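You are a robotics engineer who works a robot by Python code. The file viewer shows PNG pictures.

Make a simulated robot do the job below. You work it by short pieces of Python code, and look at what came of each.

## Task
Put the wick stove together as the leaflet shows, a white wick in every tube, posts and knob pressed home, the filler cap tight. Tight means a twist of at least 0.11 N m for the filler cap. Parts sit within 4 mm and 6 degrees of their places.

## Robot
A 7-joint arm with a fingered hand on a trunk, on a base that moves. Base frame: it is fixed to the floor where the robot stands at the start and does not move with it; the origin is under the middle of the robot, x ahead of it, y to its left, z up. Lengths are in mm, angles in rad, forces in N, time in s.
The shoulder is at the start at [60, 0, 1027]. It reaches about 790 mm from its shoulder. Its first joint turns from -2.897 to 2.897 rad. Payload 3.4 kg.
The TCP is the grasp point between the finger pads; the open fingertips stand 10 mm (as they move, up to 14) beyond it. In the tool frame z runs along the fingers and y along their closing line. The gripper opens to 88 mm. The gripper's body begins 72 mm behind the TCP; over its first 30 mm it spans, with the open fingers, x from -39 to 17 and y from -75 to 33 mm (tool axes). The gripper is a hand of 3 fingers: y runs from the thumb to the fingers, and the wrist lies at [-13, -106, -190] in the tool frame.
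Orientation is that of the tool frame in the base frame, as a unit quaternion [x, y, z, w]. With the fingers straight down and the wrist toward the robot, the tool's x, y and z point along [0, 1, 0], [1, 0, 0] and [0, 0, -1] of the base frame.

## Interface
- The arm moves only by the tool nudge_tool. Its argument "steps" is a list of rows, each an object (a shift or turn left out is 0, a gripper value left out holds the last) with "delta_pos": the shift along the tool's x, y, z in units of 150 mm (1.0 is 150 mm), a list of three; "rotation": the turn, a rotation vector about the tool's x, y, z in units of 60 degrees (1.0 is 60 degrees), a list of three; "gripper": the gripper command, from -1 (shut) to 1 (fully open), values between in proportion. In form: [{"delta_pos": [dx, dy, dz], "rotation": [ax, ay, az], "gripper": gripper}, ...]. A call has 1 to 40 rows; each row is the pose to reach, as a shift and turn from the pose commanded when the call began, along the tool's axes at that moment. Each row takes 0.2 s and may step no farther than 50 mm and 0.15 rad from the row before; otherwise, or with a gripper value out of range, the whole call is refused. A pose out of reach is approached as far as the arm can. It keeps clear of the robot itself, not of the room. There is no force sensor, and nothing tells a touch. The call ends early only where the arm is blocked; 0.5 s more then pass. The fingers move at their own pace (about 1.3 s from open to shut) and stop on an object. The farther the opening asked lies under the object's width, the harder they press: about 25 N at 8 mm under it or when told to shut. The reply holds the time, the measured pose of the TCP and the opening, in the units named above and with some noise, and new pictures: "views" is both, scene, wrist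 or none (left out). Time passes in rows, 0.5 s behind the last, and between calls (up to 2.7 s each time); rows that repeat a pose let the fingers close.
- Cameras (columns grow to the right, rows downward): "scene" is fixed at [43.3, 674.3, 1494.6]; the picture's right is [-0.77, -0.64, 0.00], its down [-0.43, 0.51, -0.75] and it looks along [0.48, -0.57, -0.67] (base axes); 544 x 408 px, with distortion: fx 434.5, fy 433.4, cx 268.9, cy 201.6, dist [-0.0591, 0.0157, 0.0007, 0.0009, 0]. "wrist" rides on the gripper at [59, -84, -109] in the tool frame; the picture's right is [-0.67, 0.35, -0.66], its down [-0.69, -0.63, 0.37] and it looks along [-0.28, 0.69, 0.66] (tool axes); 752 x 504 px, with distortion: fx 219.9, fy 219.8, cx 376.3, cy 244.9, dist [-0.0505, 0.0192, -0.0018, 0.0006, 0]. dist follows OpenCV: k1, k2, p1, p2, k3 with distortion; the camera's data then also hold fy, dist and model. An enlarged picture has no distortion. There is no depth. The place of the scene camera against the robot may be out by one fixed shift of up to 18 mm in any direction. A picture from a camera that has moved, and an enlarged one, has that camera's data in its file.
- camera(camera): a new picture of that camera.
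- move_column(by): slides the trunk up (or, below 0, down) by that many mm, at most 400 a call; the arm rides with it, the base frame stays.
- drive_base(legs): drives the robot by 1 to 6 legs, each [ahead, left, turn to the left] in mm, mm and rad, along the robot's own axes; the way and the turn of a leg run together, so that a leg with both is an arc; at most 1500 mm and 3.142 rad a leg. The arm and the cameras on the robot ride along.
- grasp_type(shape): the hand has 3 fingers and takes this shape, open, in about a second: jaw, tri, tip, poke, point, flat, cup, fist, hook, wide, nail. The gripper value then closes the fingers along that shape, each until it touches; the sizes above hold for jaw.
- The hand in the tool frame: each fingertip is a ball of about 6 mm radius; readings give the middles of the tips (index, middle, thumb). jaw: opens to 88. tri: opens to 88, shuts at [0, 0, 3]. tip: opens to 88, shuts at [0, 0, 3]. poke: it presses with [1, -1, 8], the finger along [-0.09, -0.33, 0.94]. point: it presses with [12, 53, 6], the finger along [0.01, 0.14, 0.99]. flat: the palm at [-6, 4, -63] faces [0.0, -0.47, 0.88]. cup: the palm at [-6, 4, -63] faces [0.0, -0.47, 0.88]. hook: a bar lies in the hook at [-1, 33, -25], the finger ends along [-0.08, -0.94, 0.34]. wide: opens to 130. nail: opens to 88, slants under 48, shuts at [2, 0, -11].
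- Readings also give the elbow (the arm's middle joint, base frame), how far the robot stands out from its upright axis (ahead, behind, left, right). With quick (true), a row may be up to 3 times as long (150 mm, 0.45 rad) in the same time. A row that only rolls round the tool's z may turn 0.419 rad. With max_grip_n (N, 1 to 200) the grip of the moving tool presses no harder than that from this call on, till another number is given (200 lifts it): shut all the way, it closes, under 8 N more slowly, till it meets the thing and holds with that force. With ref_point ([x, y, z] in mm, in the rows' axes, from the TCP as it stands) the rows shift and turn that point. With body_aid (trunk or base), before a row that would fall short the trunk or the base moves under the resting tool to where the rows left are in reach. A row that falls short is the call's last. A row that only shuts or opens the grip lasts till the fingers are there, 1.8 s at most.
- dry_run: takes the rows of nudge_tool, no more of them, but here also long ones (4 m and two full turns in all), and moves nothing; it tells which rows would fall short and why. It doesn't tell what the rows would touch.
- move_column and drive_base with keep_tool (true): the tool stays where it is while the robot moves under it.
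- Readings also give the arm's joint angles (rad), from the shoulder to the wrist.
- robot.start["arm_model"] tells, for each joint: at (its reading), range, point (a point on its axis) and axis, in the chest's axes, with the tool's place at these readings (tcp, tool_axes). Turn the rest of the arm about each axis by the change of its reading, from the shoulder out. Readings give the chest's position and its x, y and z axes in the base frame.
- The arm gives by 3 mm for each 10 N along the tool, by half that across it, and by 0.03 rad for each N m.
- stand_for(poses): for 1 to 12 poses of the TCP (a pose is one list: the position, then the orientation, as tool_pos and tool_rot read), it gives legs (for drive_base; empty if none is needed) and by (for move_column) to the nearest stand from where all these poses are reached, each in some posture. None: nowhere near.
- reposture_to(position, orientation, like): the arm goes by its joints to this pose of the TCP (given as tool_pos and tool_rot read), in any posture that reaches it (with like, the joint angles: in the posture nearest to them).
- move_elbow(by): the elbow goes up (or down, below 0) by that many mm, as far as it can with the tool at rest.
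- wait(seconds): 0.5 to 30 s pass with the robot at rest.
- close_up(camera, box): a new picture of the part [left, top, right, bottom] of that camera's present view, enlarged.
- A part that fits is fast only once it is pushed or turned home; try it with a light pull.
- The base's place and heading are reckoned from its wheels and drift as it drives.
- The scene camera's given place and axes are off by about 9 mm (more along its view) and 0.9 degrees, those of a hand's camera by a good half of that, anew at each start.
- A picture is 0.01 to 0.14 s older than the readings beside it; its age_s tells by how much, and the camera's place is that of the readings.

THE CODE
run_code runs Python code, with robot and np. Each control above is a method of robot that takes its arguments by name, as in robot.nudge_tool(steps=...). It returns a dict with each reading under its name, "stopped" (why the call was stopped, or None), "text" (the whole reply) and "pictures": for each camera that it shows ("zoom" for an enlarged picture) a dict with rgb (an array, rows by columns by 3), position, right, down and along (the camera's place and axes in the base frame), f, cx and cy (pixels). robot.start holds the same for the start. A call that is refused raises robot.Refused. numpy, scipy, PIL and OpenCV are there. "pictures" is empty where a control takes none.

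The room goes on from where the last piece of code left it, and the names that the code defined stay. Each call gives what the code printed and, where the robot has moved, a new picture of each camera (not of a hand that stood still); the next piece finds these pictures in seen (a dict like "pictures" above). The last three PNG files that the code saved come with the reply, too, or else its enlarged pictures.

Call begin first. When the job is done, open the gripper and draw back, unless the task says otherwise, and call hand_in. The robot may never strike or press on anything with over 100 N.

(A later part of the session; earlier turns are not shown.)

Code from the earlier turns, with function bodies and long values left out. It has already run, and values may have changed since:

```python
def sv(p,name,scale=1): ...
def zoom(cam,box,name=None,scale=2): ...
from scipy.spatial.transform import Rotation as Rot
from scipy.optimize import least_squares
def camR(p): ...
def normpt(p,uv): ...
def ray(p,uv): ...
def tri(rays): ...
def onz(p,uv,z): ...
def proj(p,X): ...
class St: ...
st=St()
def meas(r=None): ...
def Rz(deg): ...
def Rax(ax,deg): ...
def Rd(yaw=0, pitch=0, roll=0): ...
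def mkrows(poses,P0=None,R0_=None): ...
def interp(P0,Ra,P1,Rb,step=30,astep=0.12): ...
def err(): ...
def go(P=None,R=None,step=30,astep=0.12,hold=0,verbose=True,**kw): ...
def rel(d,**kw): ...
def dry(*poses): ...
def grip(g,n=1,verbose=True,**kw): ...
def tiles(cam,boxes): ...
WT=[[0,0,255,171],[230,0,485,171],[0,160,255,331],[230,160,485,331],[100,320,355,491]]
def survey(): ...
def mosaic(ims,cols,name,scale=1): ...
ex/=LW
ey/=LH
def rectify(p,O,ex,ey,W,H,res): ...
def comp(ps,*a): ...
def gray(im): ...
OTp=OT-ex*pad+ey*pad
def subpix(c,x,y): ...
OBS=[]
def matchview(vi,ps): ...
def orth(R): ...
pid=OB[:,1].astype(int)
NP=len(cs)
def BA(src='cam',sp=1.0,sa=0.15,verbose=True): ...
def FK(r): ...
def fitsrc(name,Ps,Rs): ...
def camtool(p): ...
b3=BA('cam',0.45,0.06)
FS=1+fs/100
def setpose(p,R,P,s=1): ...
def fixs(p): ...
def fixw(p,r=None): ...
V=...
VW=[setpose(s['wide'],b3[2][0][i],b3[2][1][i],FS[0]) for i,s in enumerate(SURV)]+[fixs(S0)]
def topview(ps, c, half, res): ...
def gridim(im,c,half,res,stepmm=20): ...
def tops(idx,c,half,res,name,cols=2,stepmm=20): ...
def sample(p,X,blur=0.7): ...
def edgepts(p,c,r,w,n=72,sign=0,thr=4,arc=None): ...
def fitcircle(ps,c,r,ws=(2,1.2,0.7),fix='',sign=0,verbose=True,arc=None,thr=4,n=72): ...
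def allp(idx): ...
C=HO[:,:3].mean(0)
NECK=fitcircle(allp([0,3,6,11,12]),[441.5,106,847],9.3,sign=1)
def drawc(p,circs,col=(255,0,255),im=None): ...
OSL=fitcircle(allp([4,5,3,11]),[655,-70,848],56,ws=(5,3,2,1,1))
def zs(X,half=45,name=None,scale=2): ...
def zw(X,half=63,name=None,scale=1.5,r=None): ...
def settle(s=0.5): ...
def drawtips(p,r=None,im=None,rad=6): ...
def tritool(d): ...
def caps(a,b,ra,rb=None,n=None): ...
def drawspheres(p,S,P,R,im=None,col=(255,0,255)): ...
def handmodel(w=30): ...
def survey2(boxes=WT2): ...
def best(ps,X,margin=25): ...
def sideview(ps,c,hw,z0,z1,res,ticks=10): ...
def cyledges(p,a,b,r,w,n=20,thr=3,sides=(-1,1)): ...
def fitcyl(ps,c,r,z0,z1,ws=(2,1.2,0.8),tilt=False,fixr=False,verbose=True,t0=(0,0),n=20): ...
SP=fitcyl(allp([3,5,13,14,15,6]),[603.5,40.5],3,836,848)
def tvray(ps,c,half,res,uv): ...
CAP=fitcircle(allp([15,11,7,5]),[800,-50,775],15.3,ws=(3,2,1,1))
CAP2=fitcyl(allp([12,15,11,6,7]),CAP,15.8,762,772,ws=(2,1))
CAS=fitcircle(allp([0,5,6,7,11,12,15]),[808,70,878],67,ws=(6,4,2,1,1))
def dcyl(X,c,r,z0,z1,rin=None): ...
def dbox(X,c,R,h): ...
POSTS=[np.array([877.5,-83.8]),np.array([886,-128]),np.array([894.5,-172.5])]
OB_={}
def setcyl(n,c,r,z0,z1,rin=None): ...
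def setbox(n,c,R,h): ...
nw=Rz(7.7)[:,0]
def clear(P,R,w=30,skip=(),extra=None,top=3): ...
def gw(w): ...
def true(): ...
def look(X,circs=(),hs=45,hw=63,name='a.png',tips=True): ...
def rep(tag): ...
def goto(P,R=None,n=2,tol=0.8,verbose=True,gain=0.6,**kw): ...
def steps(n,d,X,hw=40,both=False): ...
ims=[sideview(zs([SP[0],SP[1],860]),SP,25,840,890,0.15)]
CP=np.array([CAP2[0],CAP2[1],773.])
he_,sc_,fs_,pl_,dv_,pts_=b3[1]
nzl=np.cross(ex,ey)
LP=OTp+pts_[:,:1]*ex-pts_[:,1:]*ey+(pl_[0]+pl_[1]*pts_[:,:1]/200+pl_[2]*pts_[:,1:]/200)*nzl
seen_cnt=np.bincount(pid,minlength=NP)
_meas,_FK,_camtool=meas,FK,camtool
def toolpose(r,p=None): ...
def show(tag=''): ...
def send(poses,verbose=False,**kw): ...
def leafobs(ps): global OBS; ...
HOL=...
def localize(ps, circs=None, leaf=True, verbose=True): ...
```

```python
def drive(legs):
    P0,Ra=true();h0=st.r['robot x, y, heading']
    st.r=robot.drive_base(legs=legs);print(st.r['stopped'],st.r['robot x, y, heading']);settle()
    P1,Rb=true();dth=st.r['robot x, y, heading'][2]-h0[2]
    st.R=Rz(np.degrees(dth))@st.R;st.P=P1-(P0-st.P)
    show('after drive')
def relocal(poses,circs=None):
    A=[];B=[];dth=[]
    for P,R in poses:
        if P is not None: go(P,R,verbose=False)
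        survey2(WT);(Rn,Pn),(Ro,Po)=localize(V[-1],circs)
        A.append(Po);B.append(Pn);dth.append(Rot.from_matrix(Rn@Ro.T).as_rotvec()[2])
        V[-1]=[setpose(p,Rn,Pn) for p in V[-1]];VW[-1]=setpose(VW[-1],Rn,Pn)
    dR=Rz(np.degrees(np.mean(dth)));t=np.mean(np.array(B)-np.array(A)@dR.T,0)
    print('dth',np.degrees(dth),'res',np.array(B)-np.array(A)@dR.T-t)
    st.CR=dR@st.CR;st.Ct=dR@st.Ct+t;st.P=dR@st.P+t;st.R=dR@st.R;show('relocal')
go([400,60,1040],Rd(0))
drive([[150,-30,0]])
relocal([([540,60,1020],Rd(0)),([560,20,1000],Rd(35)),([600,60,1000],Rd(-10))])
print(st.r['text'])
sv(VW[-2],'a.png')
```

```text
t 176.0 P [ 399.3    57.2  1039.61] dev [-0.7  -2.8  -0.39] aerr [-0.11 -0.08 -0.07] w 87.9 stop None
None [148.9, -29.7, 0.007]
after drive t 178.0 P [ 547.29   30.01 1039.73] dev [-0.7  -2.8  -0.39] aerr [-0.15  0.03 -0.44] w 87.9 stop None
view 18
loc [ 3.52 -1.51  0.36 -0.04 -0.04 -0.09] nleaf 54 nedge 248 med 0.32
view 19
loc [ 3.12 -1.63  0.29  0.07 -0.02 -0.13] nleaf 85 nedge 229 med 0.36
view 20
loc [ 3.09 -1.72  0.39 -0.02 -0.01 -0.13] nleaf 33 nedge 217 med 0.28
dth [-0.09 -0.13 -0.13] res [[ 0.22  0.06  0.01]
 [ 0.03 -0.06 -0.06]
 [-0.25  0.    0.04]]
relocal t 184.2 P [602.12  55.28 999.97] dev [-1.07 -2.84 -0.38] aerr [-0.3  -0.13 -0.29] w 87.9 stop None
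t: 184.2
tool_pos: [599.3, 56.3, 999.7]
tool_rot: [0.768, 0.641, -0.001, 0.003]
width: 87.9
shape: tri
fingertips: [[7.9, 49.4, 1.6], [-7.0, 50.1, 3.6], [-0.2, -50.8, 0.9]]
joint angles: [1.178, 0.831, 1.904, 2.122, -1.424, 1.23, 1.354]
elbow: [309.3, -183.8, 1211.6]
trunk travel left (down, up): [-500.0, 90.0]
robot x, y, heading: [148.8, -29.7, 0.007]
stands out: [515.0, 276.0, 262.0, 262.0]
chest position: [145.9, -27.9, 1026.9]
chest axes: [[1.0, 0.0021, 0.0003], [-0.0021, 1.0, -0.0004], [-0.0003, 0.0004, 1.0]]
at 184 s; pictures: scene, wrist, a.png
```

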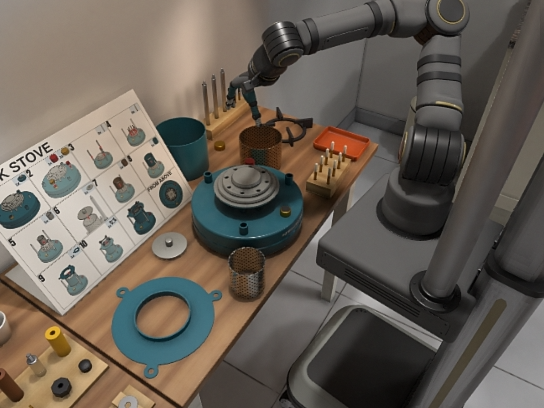

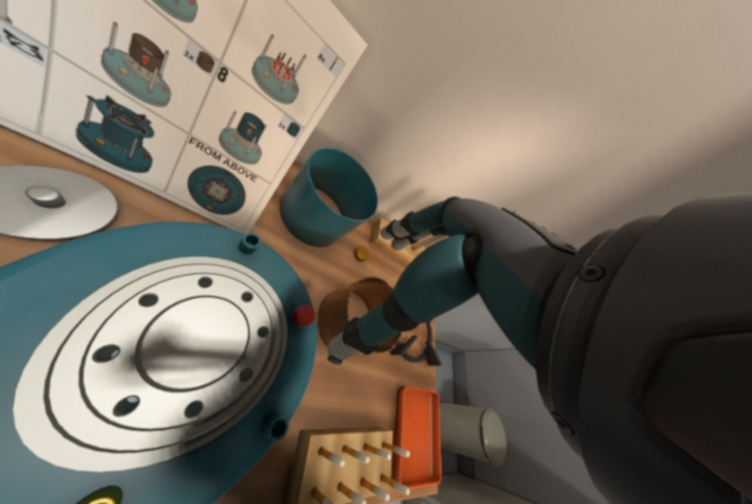

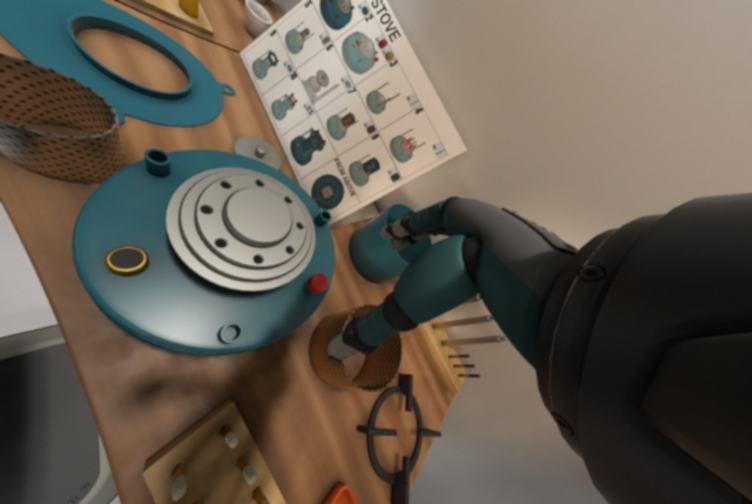

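```python
st.R=Rz(-0.35)@st.R
def drive(legs):
    P0,Ra=true()
    st.r=robot.drive_base(legs=legs);print(st.r['stopped'],st.r['robot x, y, heading']);settle()
    P1,Rb=true();dth=Rot.from_matrix(Rb@Ra.T).as_rotvec()[2]
    st.R=Rz(np.degrees(dth))@st.R;st.P=P1-(P0-st.P)
    show('after drive')
st.off=np.array([0,-1.,-0.5])
for P,R in [([760,-100,990],Rd(0)),([760,-200,990],Rd(20)),([790,-110,1000],Rd(-35)),([740,-110,960],Rd(45))]:
    t=dry((P,R));print(t,clear(P,R,88))
    if t.startswith('every'): go(P,R);survey2()
mosaic(VW[21:],2,'a.png')
```

```text
every row is in reach
fingertips at the last pose, as now bent (base frame): [[806.0, -93.0, 988.0], [807.0, -108.0, 987.0], [706.0, -101.0, 989.0]] [(71.6, 'p0'), (76.9, 'p1'), (96.4, 'wall')]
 t 186.3 P [ 759.24 -102.91  988.54] dev [-0.76 -2.91 -1.46] aerr [-0.01  0.34  0.05] w 87.9 stop None
view 21
every row is in reach
fingertips at the last pose, as now bent (base frame): [[800.0, -177.0, 988.0], [807.0, -191.0, 987.0], [709.0, -219.0, 989.0]] [(82.4, 'p2'), (91.7, 'p1'), (108.3, 'wall')]
 t 188.0 P [ 760.15 -206.14  990.51] dev [ 0.15 -6.14  0.51] aerr [-0.03  0.12  0.1 ] w 87.9 stop None
view 22
every row is in reach
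fingertips at the last pose, as now bent (base frame): [[832.0, -133.0, 998.0], [824.0, -146.0, 997.0], [745.0, -82.0, 999.0]] [(66.8, 'p1'), (75.9, 'p0'), (80.5, 'p2')]
 t 190.6 P [ 789.5  -114.42 1000.83] dev [-0.5  -4.42  0.83] aerr [-0.11  0.02 -0.25] w 87.9 stop None
view 23
every row is in reach
fingertips at the last pose, as now bent (base frame): [[766.0, -71.0, 958.0], [777.0, -81.0, 957.0], [701.0, -148.0, 959.0]] [(80.0, 'p0'), (102.4, 'p1'), (105.6, 'osl')]
 t 194.1 P [ 740.08 -111.92  959.51] dev [ 0.08 -1.92 -0.49] aerr [ 0.06 -0.15 -0.03] w 87.9 stop None
view 24
at 195 s; pictures: scene, wrist, a.png
```

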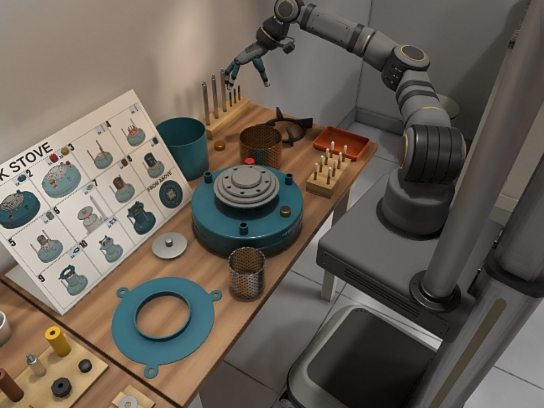

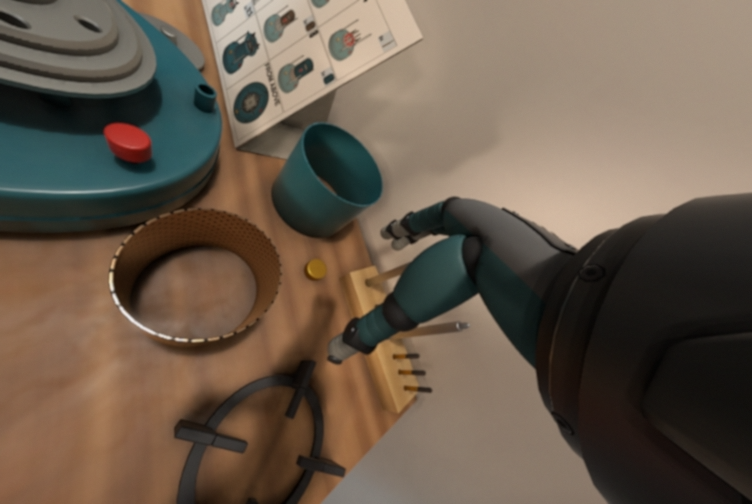

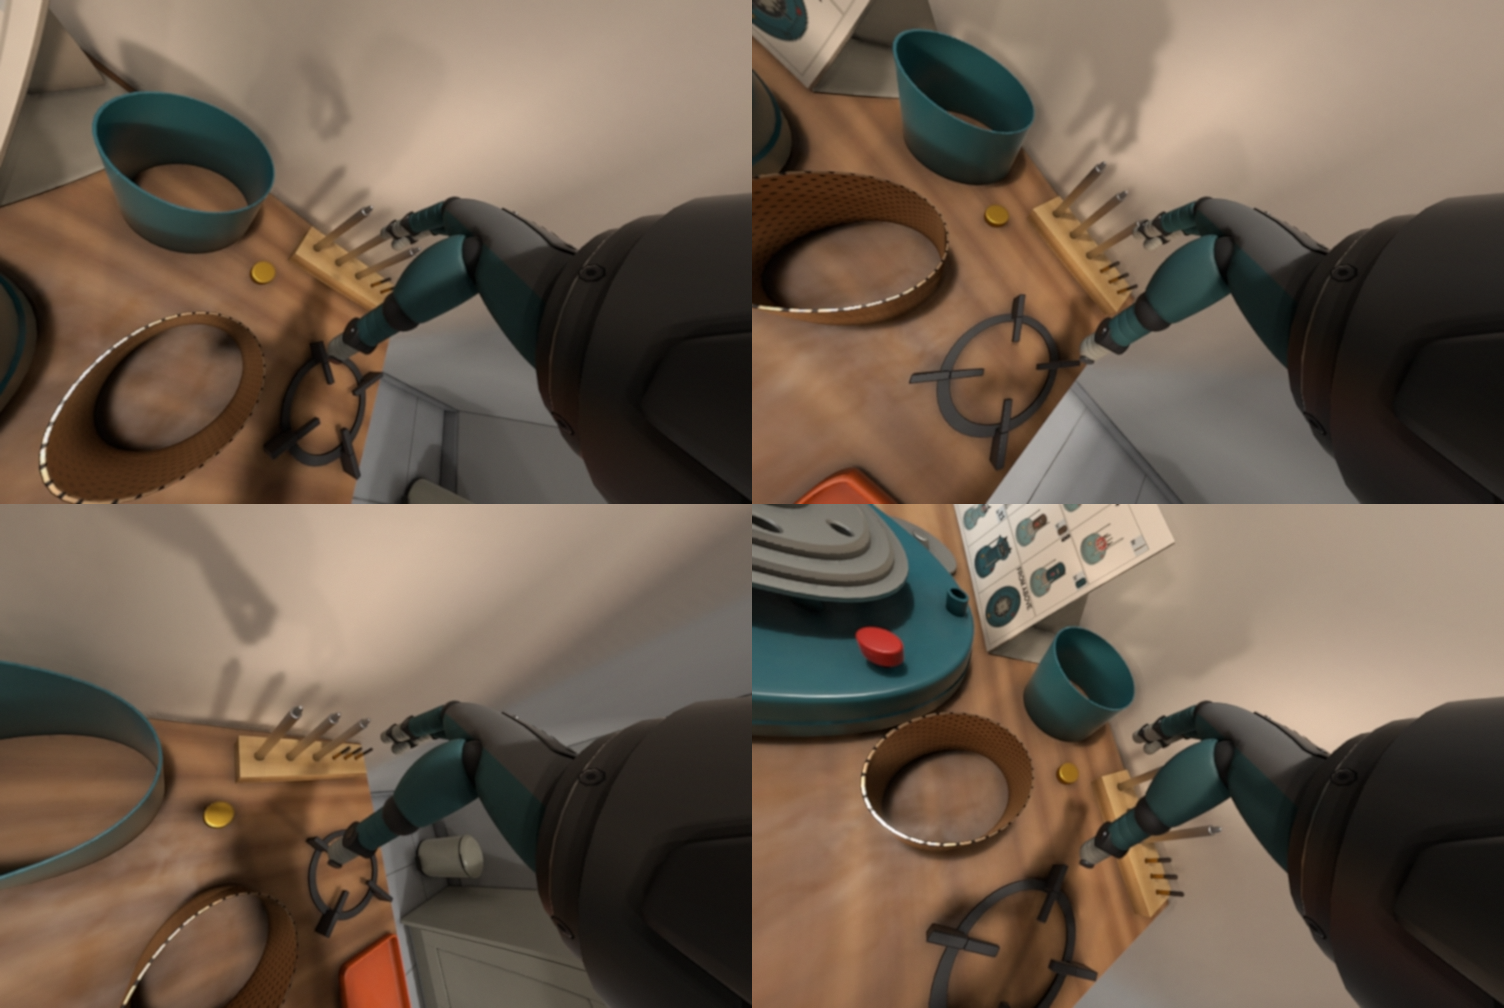

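```python
show()
CAP=fitcircle(allp([21,22,23,24]),CAP[:3],15.6,ws=(2,1,.7))
CAP2=fitcyl(allp([12,15,21,22,24]),CAP,16,762,772,ws=(1.5,1))
CAS=fitcircle(allp([21,22,23,24,12]),CAS[:3],68,ws=(2,1,1))
OSL=fitcircle(allp([21,22,23,24,12]),OSL[:3],56.2,ws=(2,1,1))
PF=[fitcyl(allp([12,15,21,22,23]),POSTS[i],6.3,850,920,ws=(2.5,1.5,1),tilt=True) for i in range(3)]
tops([21,22,23,12],[850,-60,760],130,0.36,'a.png')
tops([21,22,16,12],[710,-245,768],110,0.3,'b.png')
mosaic([drawc(p,[CAS,CAP,OSL]) for p in (V[21][0],V[21][3],V[24][3],V[23][2])],2,'c.png')
```

```text
t 194.6 P [ 740.05 -112.02  959.65] dev [ 0.05 -2.02 -0.35] aerr [-0.09 -0.19 -0.04] w 87.9 stop None
circle [802.13 -50.64 775.25  15.73] n 330 med 0.23
cyl [802.95 -50.24  15.37] tilt deg [0. 0.] zc 767.0 n [ 0  0  0  0 33  0  0  0 29 23 11 25  0  0  0  0 20 38  0  0  0  0 38 36  0  0  0  0  0 32] med 0.21
circle [816.66  76.25 877.08  67.86] n 262 med 0.33
circle [660.62 -68.85 849.49  57.32] n 327 med 0.38
cyl [880.82 -84.62   6.3 ] tilt deg [ 0.  -0.1] zc 885.0 n [ 0  0  0  0 40  0  0  0  0 40  0  0  0  0  0  0  0 25  0  0  0  2  0 40  0  0  0  0  0 37] med 0.15
cyl [ 888.37 -129.01    6.33] tilt deg [-0.19 -0.1 ] zc 885.0 n [ 0  0  0  0 40  0  0  0  0 40  0  0  0  0  0  0  0 31  0  0  0  0  0 40  0  0  0  0  0 37] med 0.15
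cyl [ 895.99 -173.37    6.27] tilt deg [-0.01 -0.1 ] zc 885.0 n [ 0  0  0  0 40  0  0  0  0 40  0  0  0  0  0  0  0 38  0  0  0  0  0 37  0  0  0  0  0 38] med 0.23
at 195 s; pictures: a.png, b.png, c.png
```

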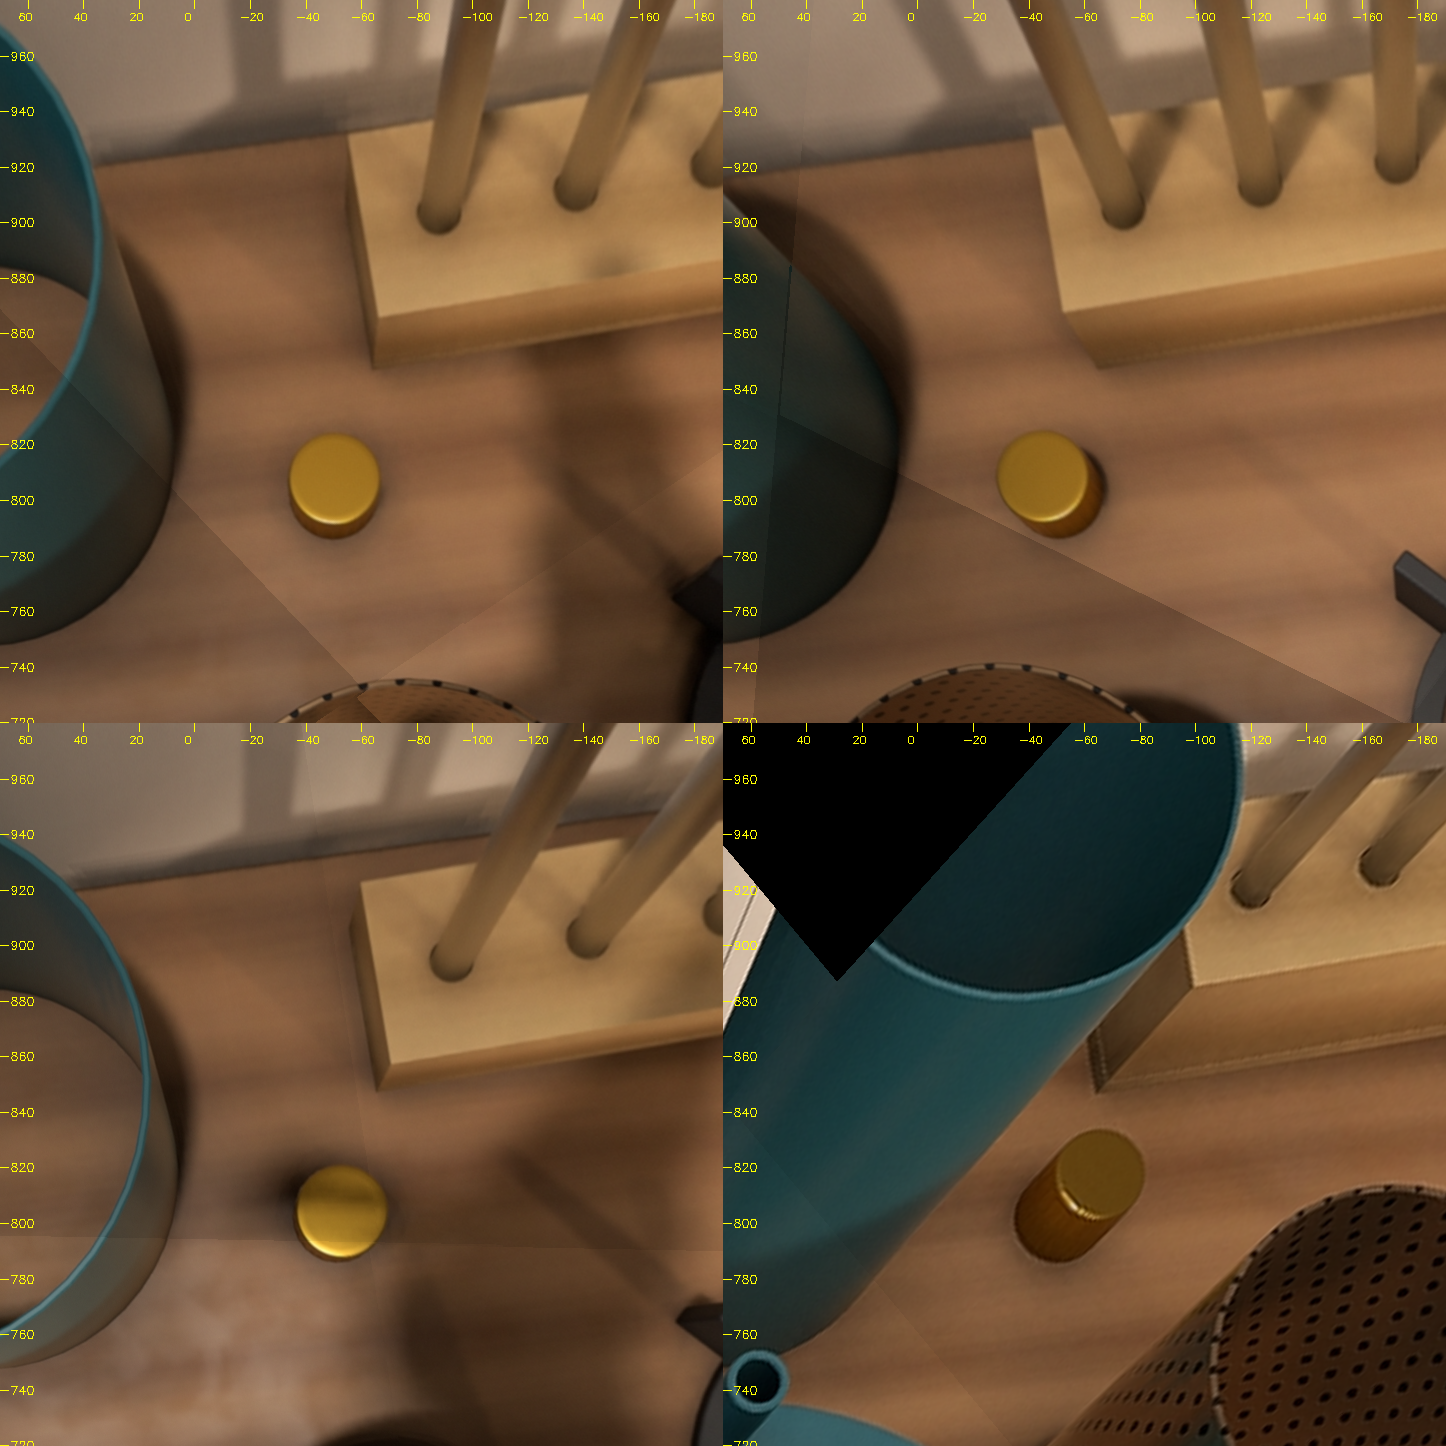

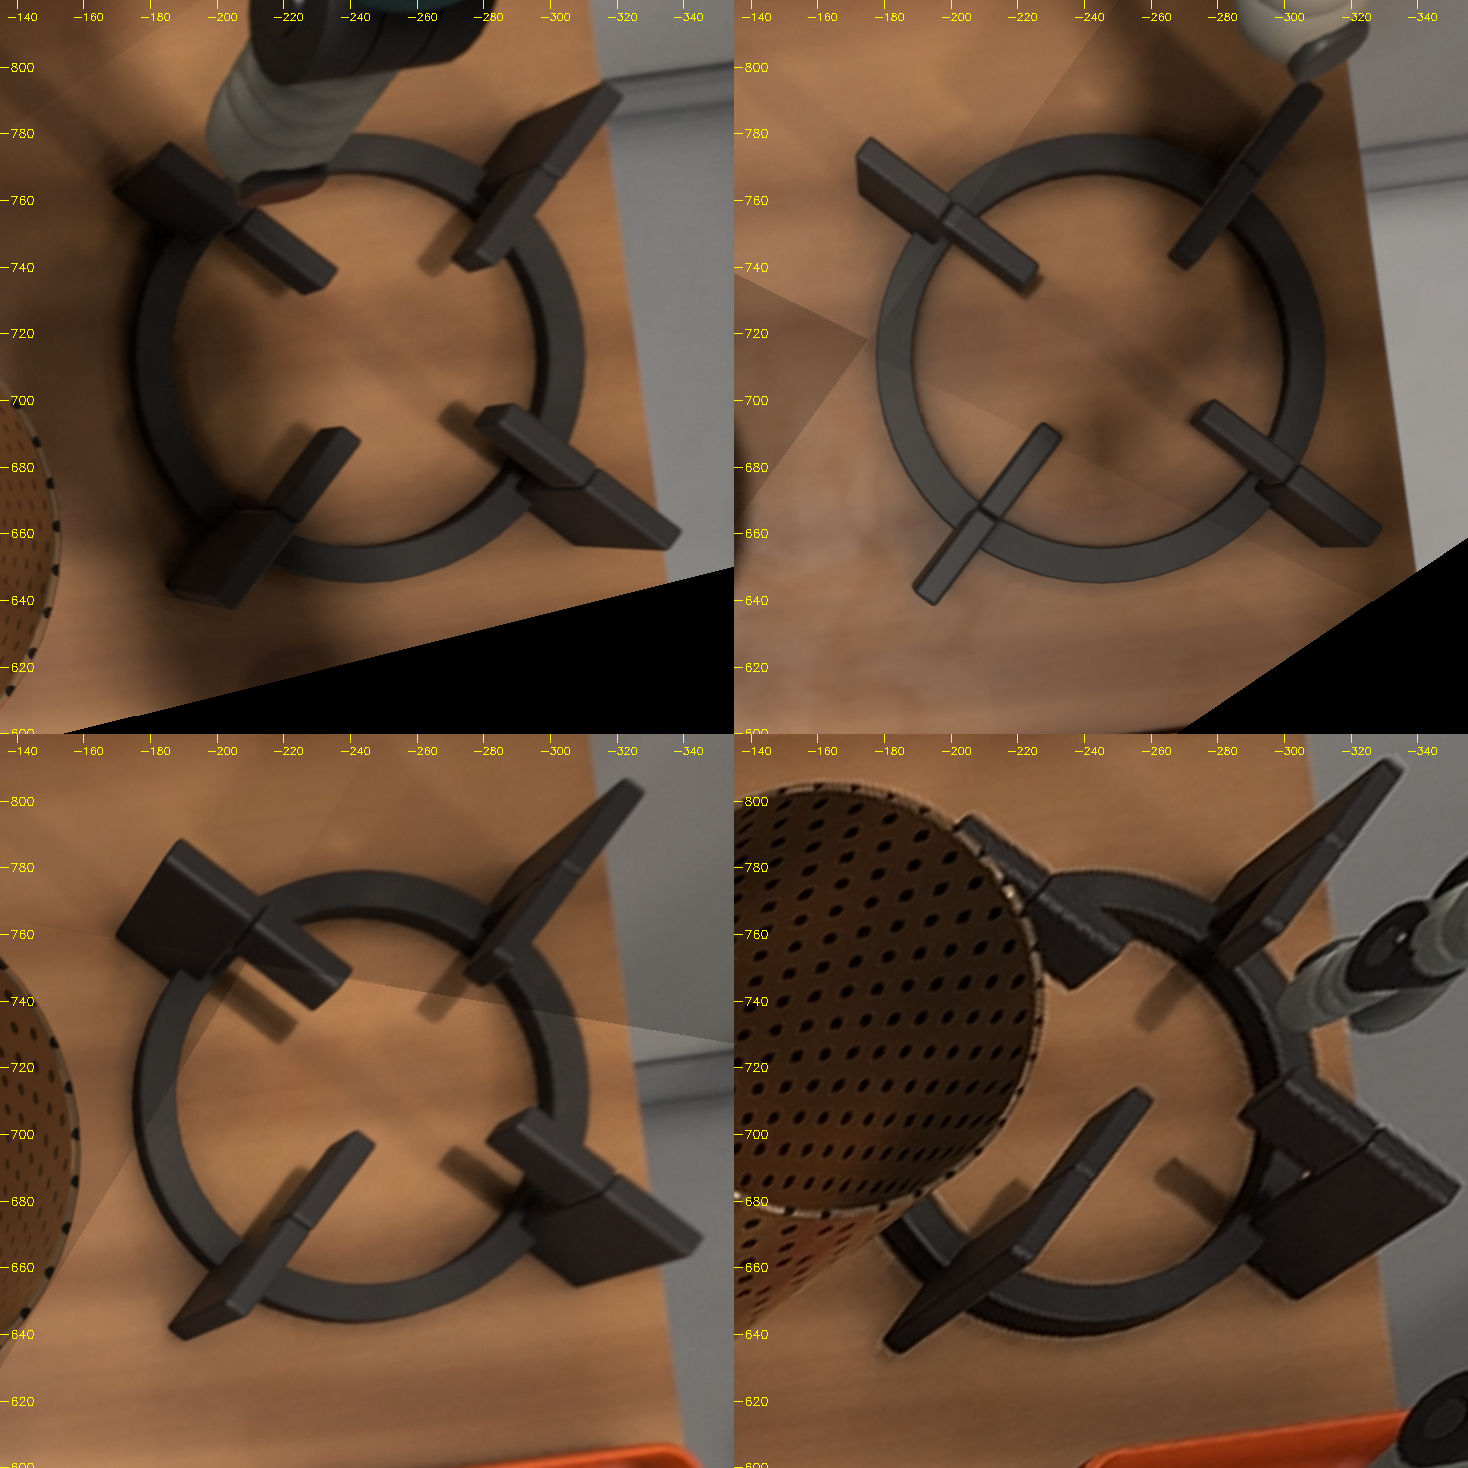

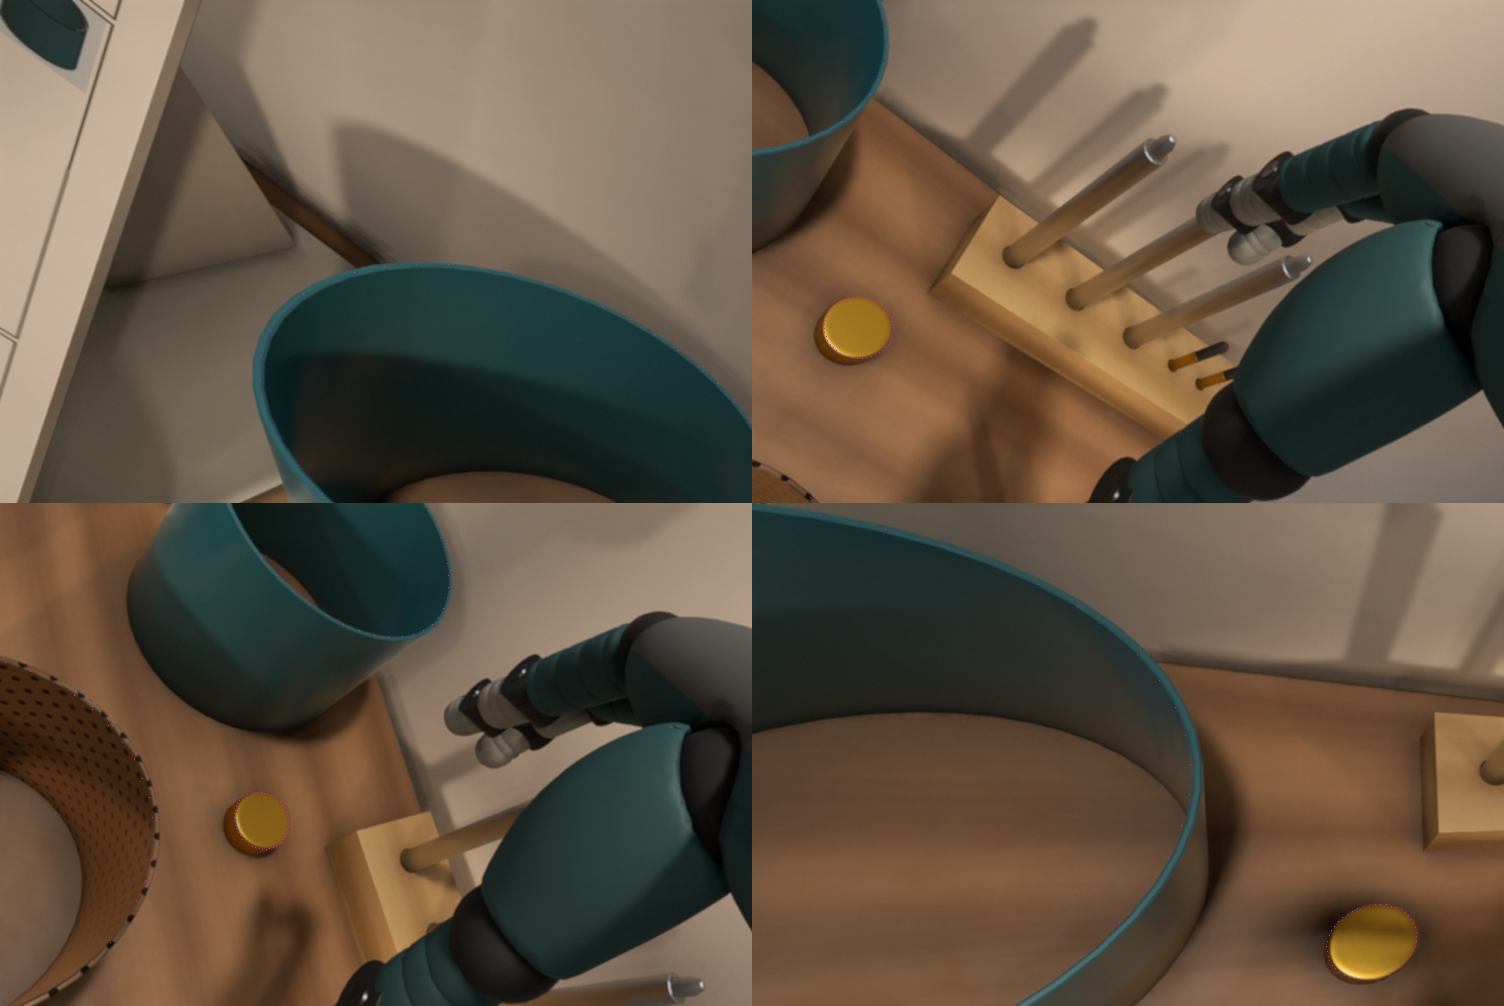

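```python
OB_['wall']=lambda X: (np.array([925,0,0])-X)@nw
POSTS=[p[:2] for p in PF]
for i in range(3): setcyl('p%d'%i,POSTS[i],6.4,790,940)
setbox('pblock',[895,-167,777.5],Rz(9.7),[31,110,17.5])
setcyl('cas',CAS,69,760,878,66);setcyl('osl',OSL,57.5,760,850.5,55)
setcyl('trivet',[712.5,-245],90,760,800)
CP=np.array([802.2,-50.7,772.5])
for yaw in (30,35,40,45): print(yaw,clear(CP,Rd(yaw),44,skip=('cap','table')))
print(dry((CP+[0,0,180],Rd(38)),(CP,Rd(38))))
grip(gw(44),verbose=False)
go(CP+[-20,0,190],Rd(38))
goto(CP+[0,0,100],step=20)
goto(CP+[0,0,20],step=15)
a,b=look(CP+[0,0,5],[[CP[0],CP[1],775.3,15.7]])
```

```text
30 [(19.1, 'pblock'), (23.8, 'osl'), (24.5, 'cas')]
35 [(22.1, 'cas'), (22.2, 'pblock'), (27.3, 'osl')]
40 [(19.8, 'cas'), (24.8, 'pblock'), (29.9, 'osl')]
45 [(17.9, 'cas'), (27.3, 'pblock'), (29.3, 'osl')]
every row is in reach
fingertips at the last pose, as now bent (base frame): [[833.0, -16.0, 770.0], [843.0, -27.0, 769.0], [759.0, -84.0, 771.0]]
 t 197.3 P [782.3  -55.04 961.44] dev [ 0.1  -4.34 -1.06] aerr [-0.06  0.2   0.23] w 43.6 stop None
at [802.2  -51.11 872.14] miss [-0.   -0.41 -0.36] off [-0.1  -2.31 -1.51] aerr [-0.13  0.01  0.32] w 43.6
at [802.42 -50.94 792.1 ] miss [ 0.22 -0.24 -0.4 ] off [ 0.33 -3.47 -1.46] aerr [-0.12  0.04  0.32] w 43.6
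at 203 s; pictures: scene, wrist, a.png
```

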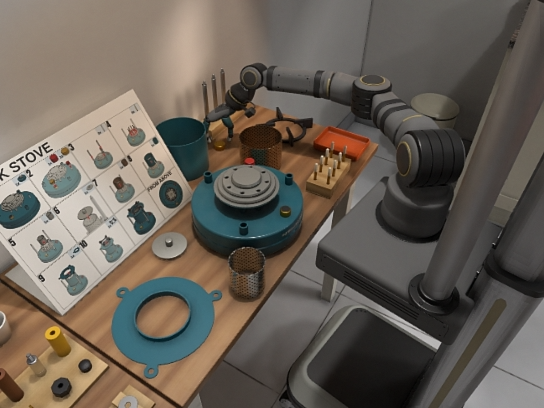

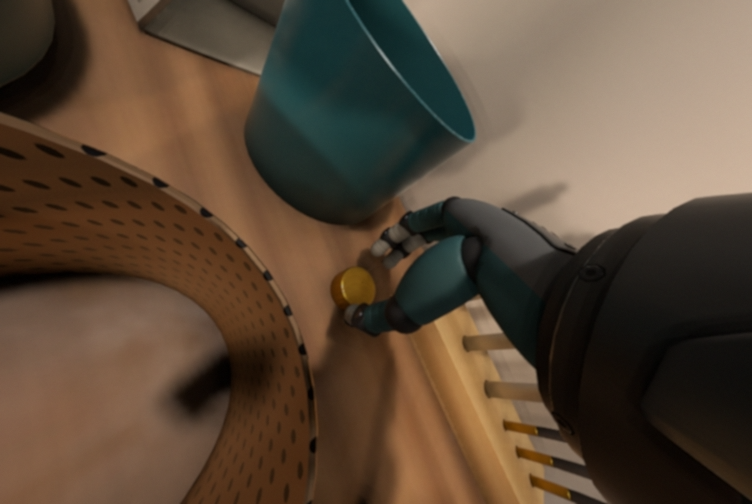

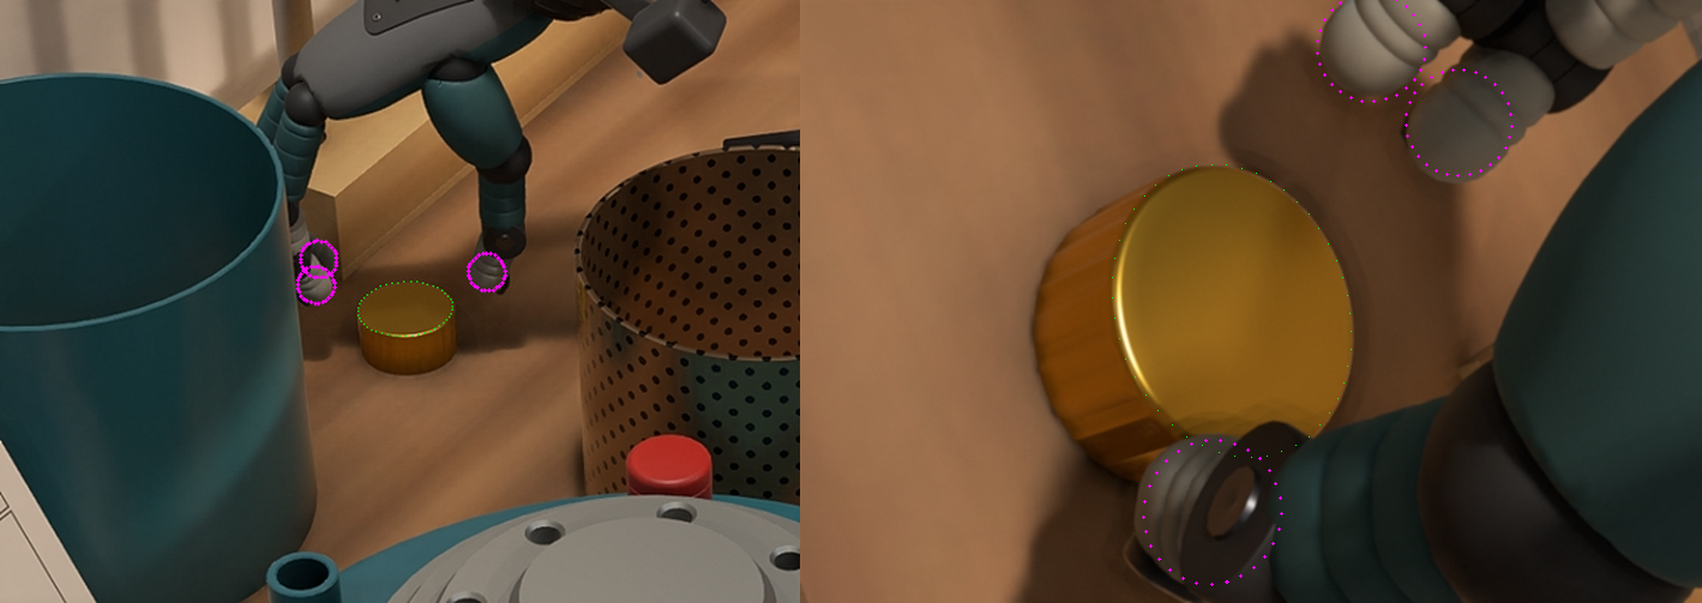

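```python
goto(CP+[0,0,0.5],step=6)
grip(-1,max_grip_n=10);settle();print(st.r['fingertips'],st.r['width'])
Pg,Rg=true();capin=Rg.T@(np.array([CP[0],CP[1],760])-Pg);print('cap bottom in tool',capin)
rel([0,0,20],step=6,verbose=False);settle()
P,R=true();cb=P+R@capin
a,b=look(cb+[0,0,8],[[*cb,16],[cb[0],cb[1],cb[2]+15.3,15.7]],tips=False)
rel([0,0,170],step=25);print(st.r['text'])
NT=np.array([NECK[0],NECK[1],845.])
print(dry(([600,0,990],Rd(60)),(NT+[0,0,120],Rd(110)),(NT+[0,0,10],Rd(125)),(NT+[0,0,0],Rd(80))))
```

```text
at [801.89 -50.93 773.64] miss [-0.31 -0.23  0.64] off [ 0.03 -3.54 -0.86] aerr [-0.08  0.09 -0.18] w 43.6
 t 206.2 P [802.79 -51.33 773.74] dev [ 0.63 -4.02 -0.17] aerr [-0.08  0.09 -0.18] w 26.6 stop None
[[7.3, 17.7, 3.2], [-8.8, 18.0, 2.5], [-0.6, -19.9, 2.3]] 26.0
cap bottom in tool [ 0.86 -0.05 13.79]
 t 210.6 P [801.44 -51.76 964.02] dev [-0.72 -4.46  0.11] aerr [-0.08  0.06 -0.15] w 24.7 stop None
t: 210.6
tool_pos: [798.2, -49.4, 963.4]
tool_rot: [0.439, 0.899, -0.001, 0.0]
width: 24.7
shape: tri
fingertips: [[6.8, 17.0, 3.4], [-8.2, 16.2, 2.8], [0.3, -19.5, 3.1]]
joint angles: [0.702, 1.333, 1.667, 0.92, -1.173, 1.199, -0.438]
elbow: [421.7, -167.0, 1079.9]
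joints allow a turn about the tool's z of: [1.92, -0.175]
trunk travel left (down, up): [-492.0, 98.0]
robot x, y, heading: [148.8, -29.7, 0.007]
stands out: [700.0, 276.0, 262.0, 262.0]
chest position: [146.7, -28.8, 1017.7]
chest axes: [[1.0, 0.0021, -0.0001], [-0.0021, 1.0, -0.0002], [0.0001, 0.0002, 1.0]]
would fall short: row 4 (row 4: joint 4 at its end (1 is at the shoulder); short by 2.0 mm and 0.052 rad; the last pose is in reach with the trunk moved by -50.0 mm; with body_aid the robot looks for a place from which the rows are in reach)
fingertips at the last pose, as now bent (base frame): [[434.0, 122.0, 842.0], [449.0, 120.0, 842.0], [434.0, 85.0, 842.0]]
at 211 s; pictures: scene, wrist, a.png
```

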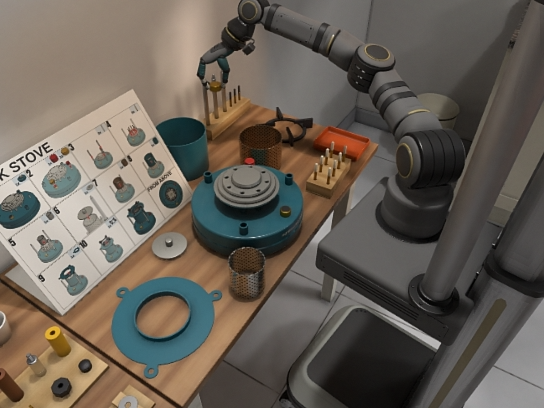

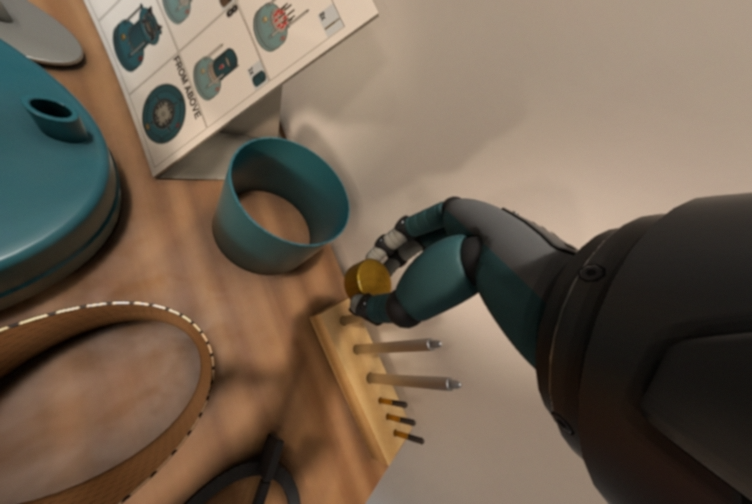

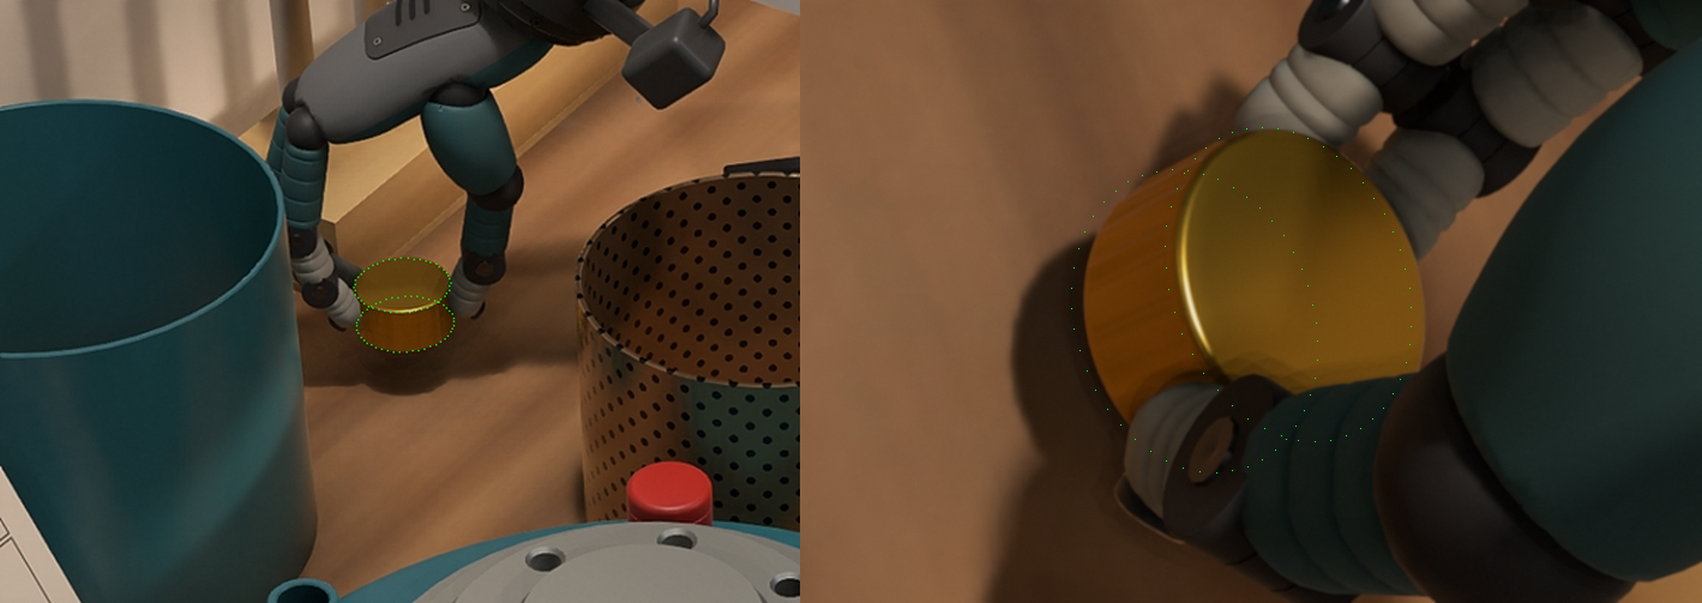

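```python
del OB_['cap']
go([660,20,1010],Rd(30))
drive([[-130,30,0]])
relocal([([540,60,1020],Rd(10)),([520,20,1000],Rd(45)),([470,30,980],Rd(80))])
print(st.r['text'])
print(dry((NT+[0,0,120],Rd(110)),(NT+[0,0,10],Rd(125)),(NT+[0,0,0],Rd(125)),(NT+[0,0,0],Rd(80))))
sv(VW[-1],'a.png')
```

```text
t 212.2 P [ 658.5    16.15 1010.32] dev [-1.5  -3.85  0.32] aerr [-0.11  0.11 -0.17] w 24.7 stop None
None [19.3, 0.2, -0.003]
after drive t 214.3 P [ 531.76   45.36 1010.04] dev [-1.5  -3.85  0.32] aerr [-0.14  0.16 -0.17] w 23.2 stop None
view 25
loc [-2.73  1.32 -0.31  0.   -0.03  0.03] nleaf 69 nedge 240 med 0.28
view 26
loc [-3.33  1.09 -0.21 -0.05 -0.02 -0.01] nleaf 89 nedge 182 med 0.45
view 27
loc [-3.12  0.71 -0.19  0.07 -0.09 -0.03] nleaf 15 nedge 43 med 0.61
dth [ 0.03 -0.01 -0.03] res [[ 0.32  0.28 -0.07]
 [-0.27  0.05  0.02]
 [-0.06 -0.33  0.05]]
relocal t 220.4 P [465.74  27.4  980.06] dev [-1.21 -3.63  0.29] aerr [-0.19  0.04 -0.26] w 24.7 stop None
t: 220.4
tool_pos: [465.7, 28.5, 980.0]
tool_rot: [0.089, 0.996, -0.002, 0.0]
width: 24.7
shape: tri
fingertips: [[7.8, 17.9, 3.7], [-8.6, 18.4, 2.8], [0.3, -20.3, 2.4]]
joint angles: [1.185, 1.457, 1.937, 1.777, -0.949, 1.415, -0.71]
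elbow: [208.8, -226.0, 1063.9]
trunk travel left (down, up): [-492.0, 98.0]
robot x, y, heading: [19.4, 0.1, -0.003]
stands out: [497.0, 256.0, 246.0, 291.0]
chest position: [20.0, -0.8, 1020.9]
chest axes: [[1.0, 0.0002, 0.0002], [-0.0002, 1.0, -0.0001], [-0.0002, 0.0001, 1.0]]
every row is in reach
fingertips at the last pose, as now bent (base frame): [[434.0, 122.0, 843.0], [450.0, 119.0, 843.0], [436.0, 83.0, 844.0]]
at 220 s; pictures: scene, wrist, a.png
```

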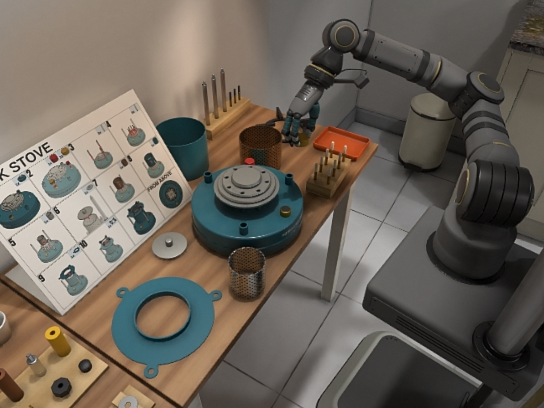

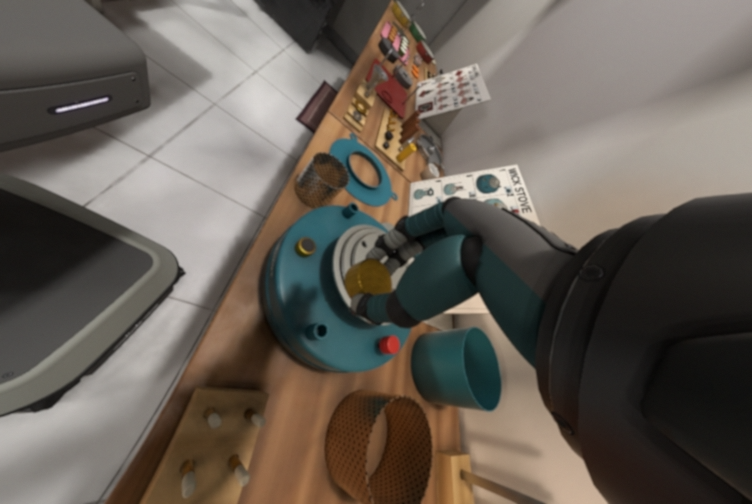

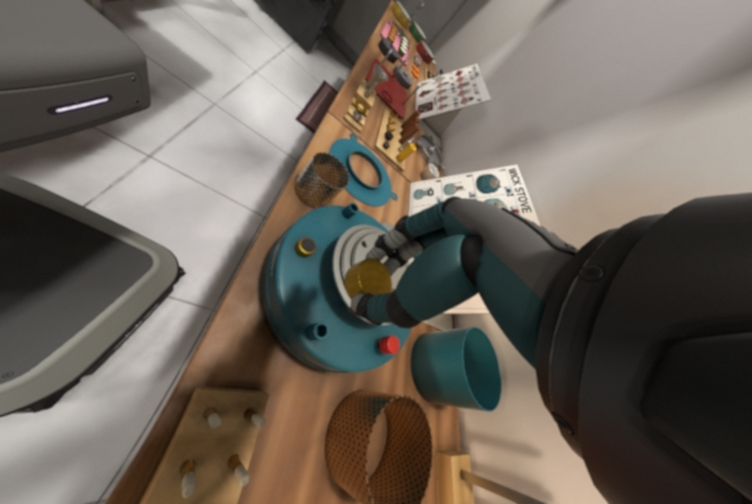

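```python
st.off=np.array([-1,-3.,0])
def held(X,R,v): return np.array(X,float)-R@np.array(v)
capin=np.array([0.3,0,13.5])
go(held(NT+[0,0,90],Rd(125),capin)-st.off,Rd(125))
goto(held(NT+[0,0,16],Rd(125),capin),step=15);settle()
P,R=true();cb=P+R@capin
a,b=look(NT+[0,0,10],[[*cb,16],[cb[0],cb[1],cb[2]+15.3,15.7],NECK],tips=False)
print(st.r['joint angles'])
fitcyl([a,b],cb,15.8,cb[2]+1,cb[2]+7,ws=(1.5,0.8),fixr=True);print(cb)
fitcyl([a,b],NT,12,833,842,ws=(1.5,0.8))
mosaic([sideview(p,NT,30,815,895,0.12) for p in (a,b)],2,'b.png')
```

```text
t 222.3 P [441.79 105.83 948.98] dev [-0.66 -3.98  0.48] aerr [-0.05  0.09 -0.32] w 24.7 stop None
at [441.57 106.01 874.56] miss [ 0.12 -0.8   0.06] off [-0.93 -4.11  0.45] aerr [-0.07  0.04 -0.36] w 24.7
[0.848, 1.644, 1.751, 1.676, -0.997, 1.595, -1.292]
cyl [440.58 107.65  15.8 ] tilt deg [0. 0.] zc 865.0562287727337 n [36 37] med 0.16
[441.31 105.83 861.06]
cyl [441.12 106.86  12.48] tilt deg [0. 0.] zc 837.5 n [39 36] med 0.06
at 225 s; pictures: scene, wrist, a.png, b.png
```

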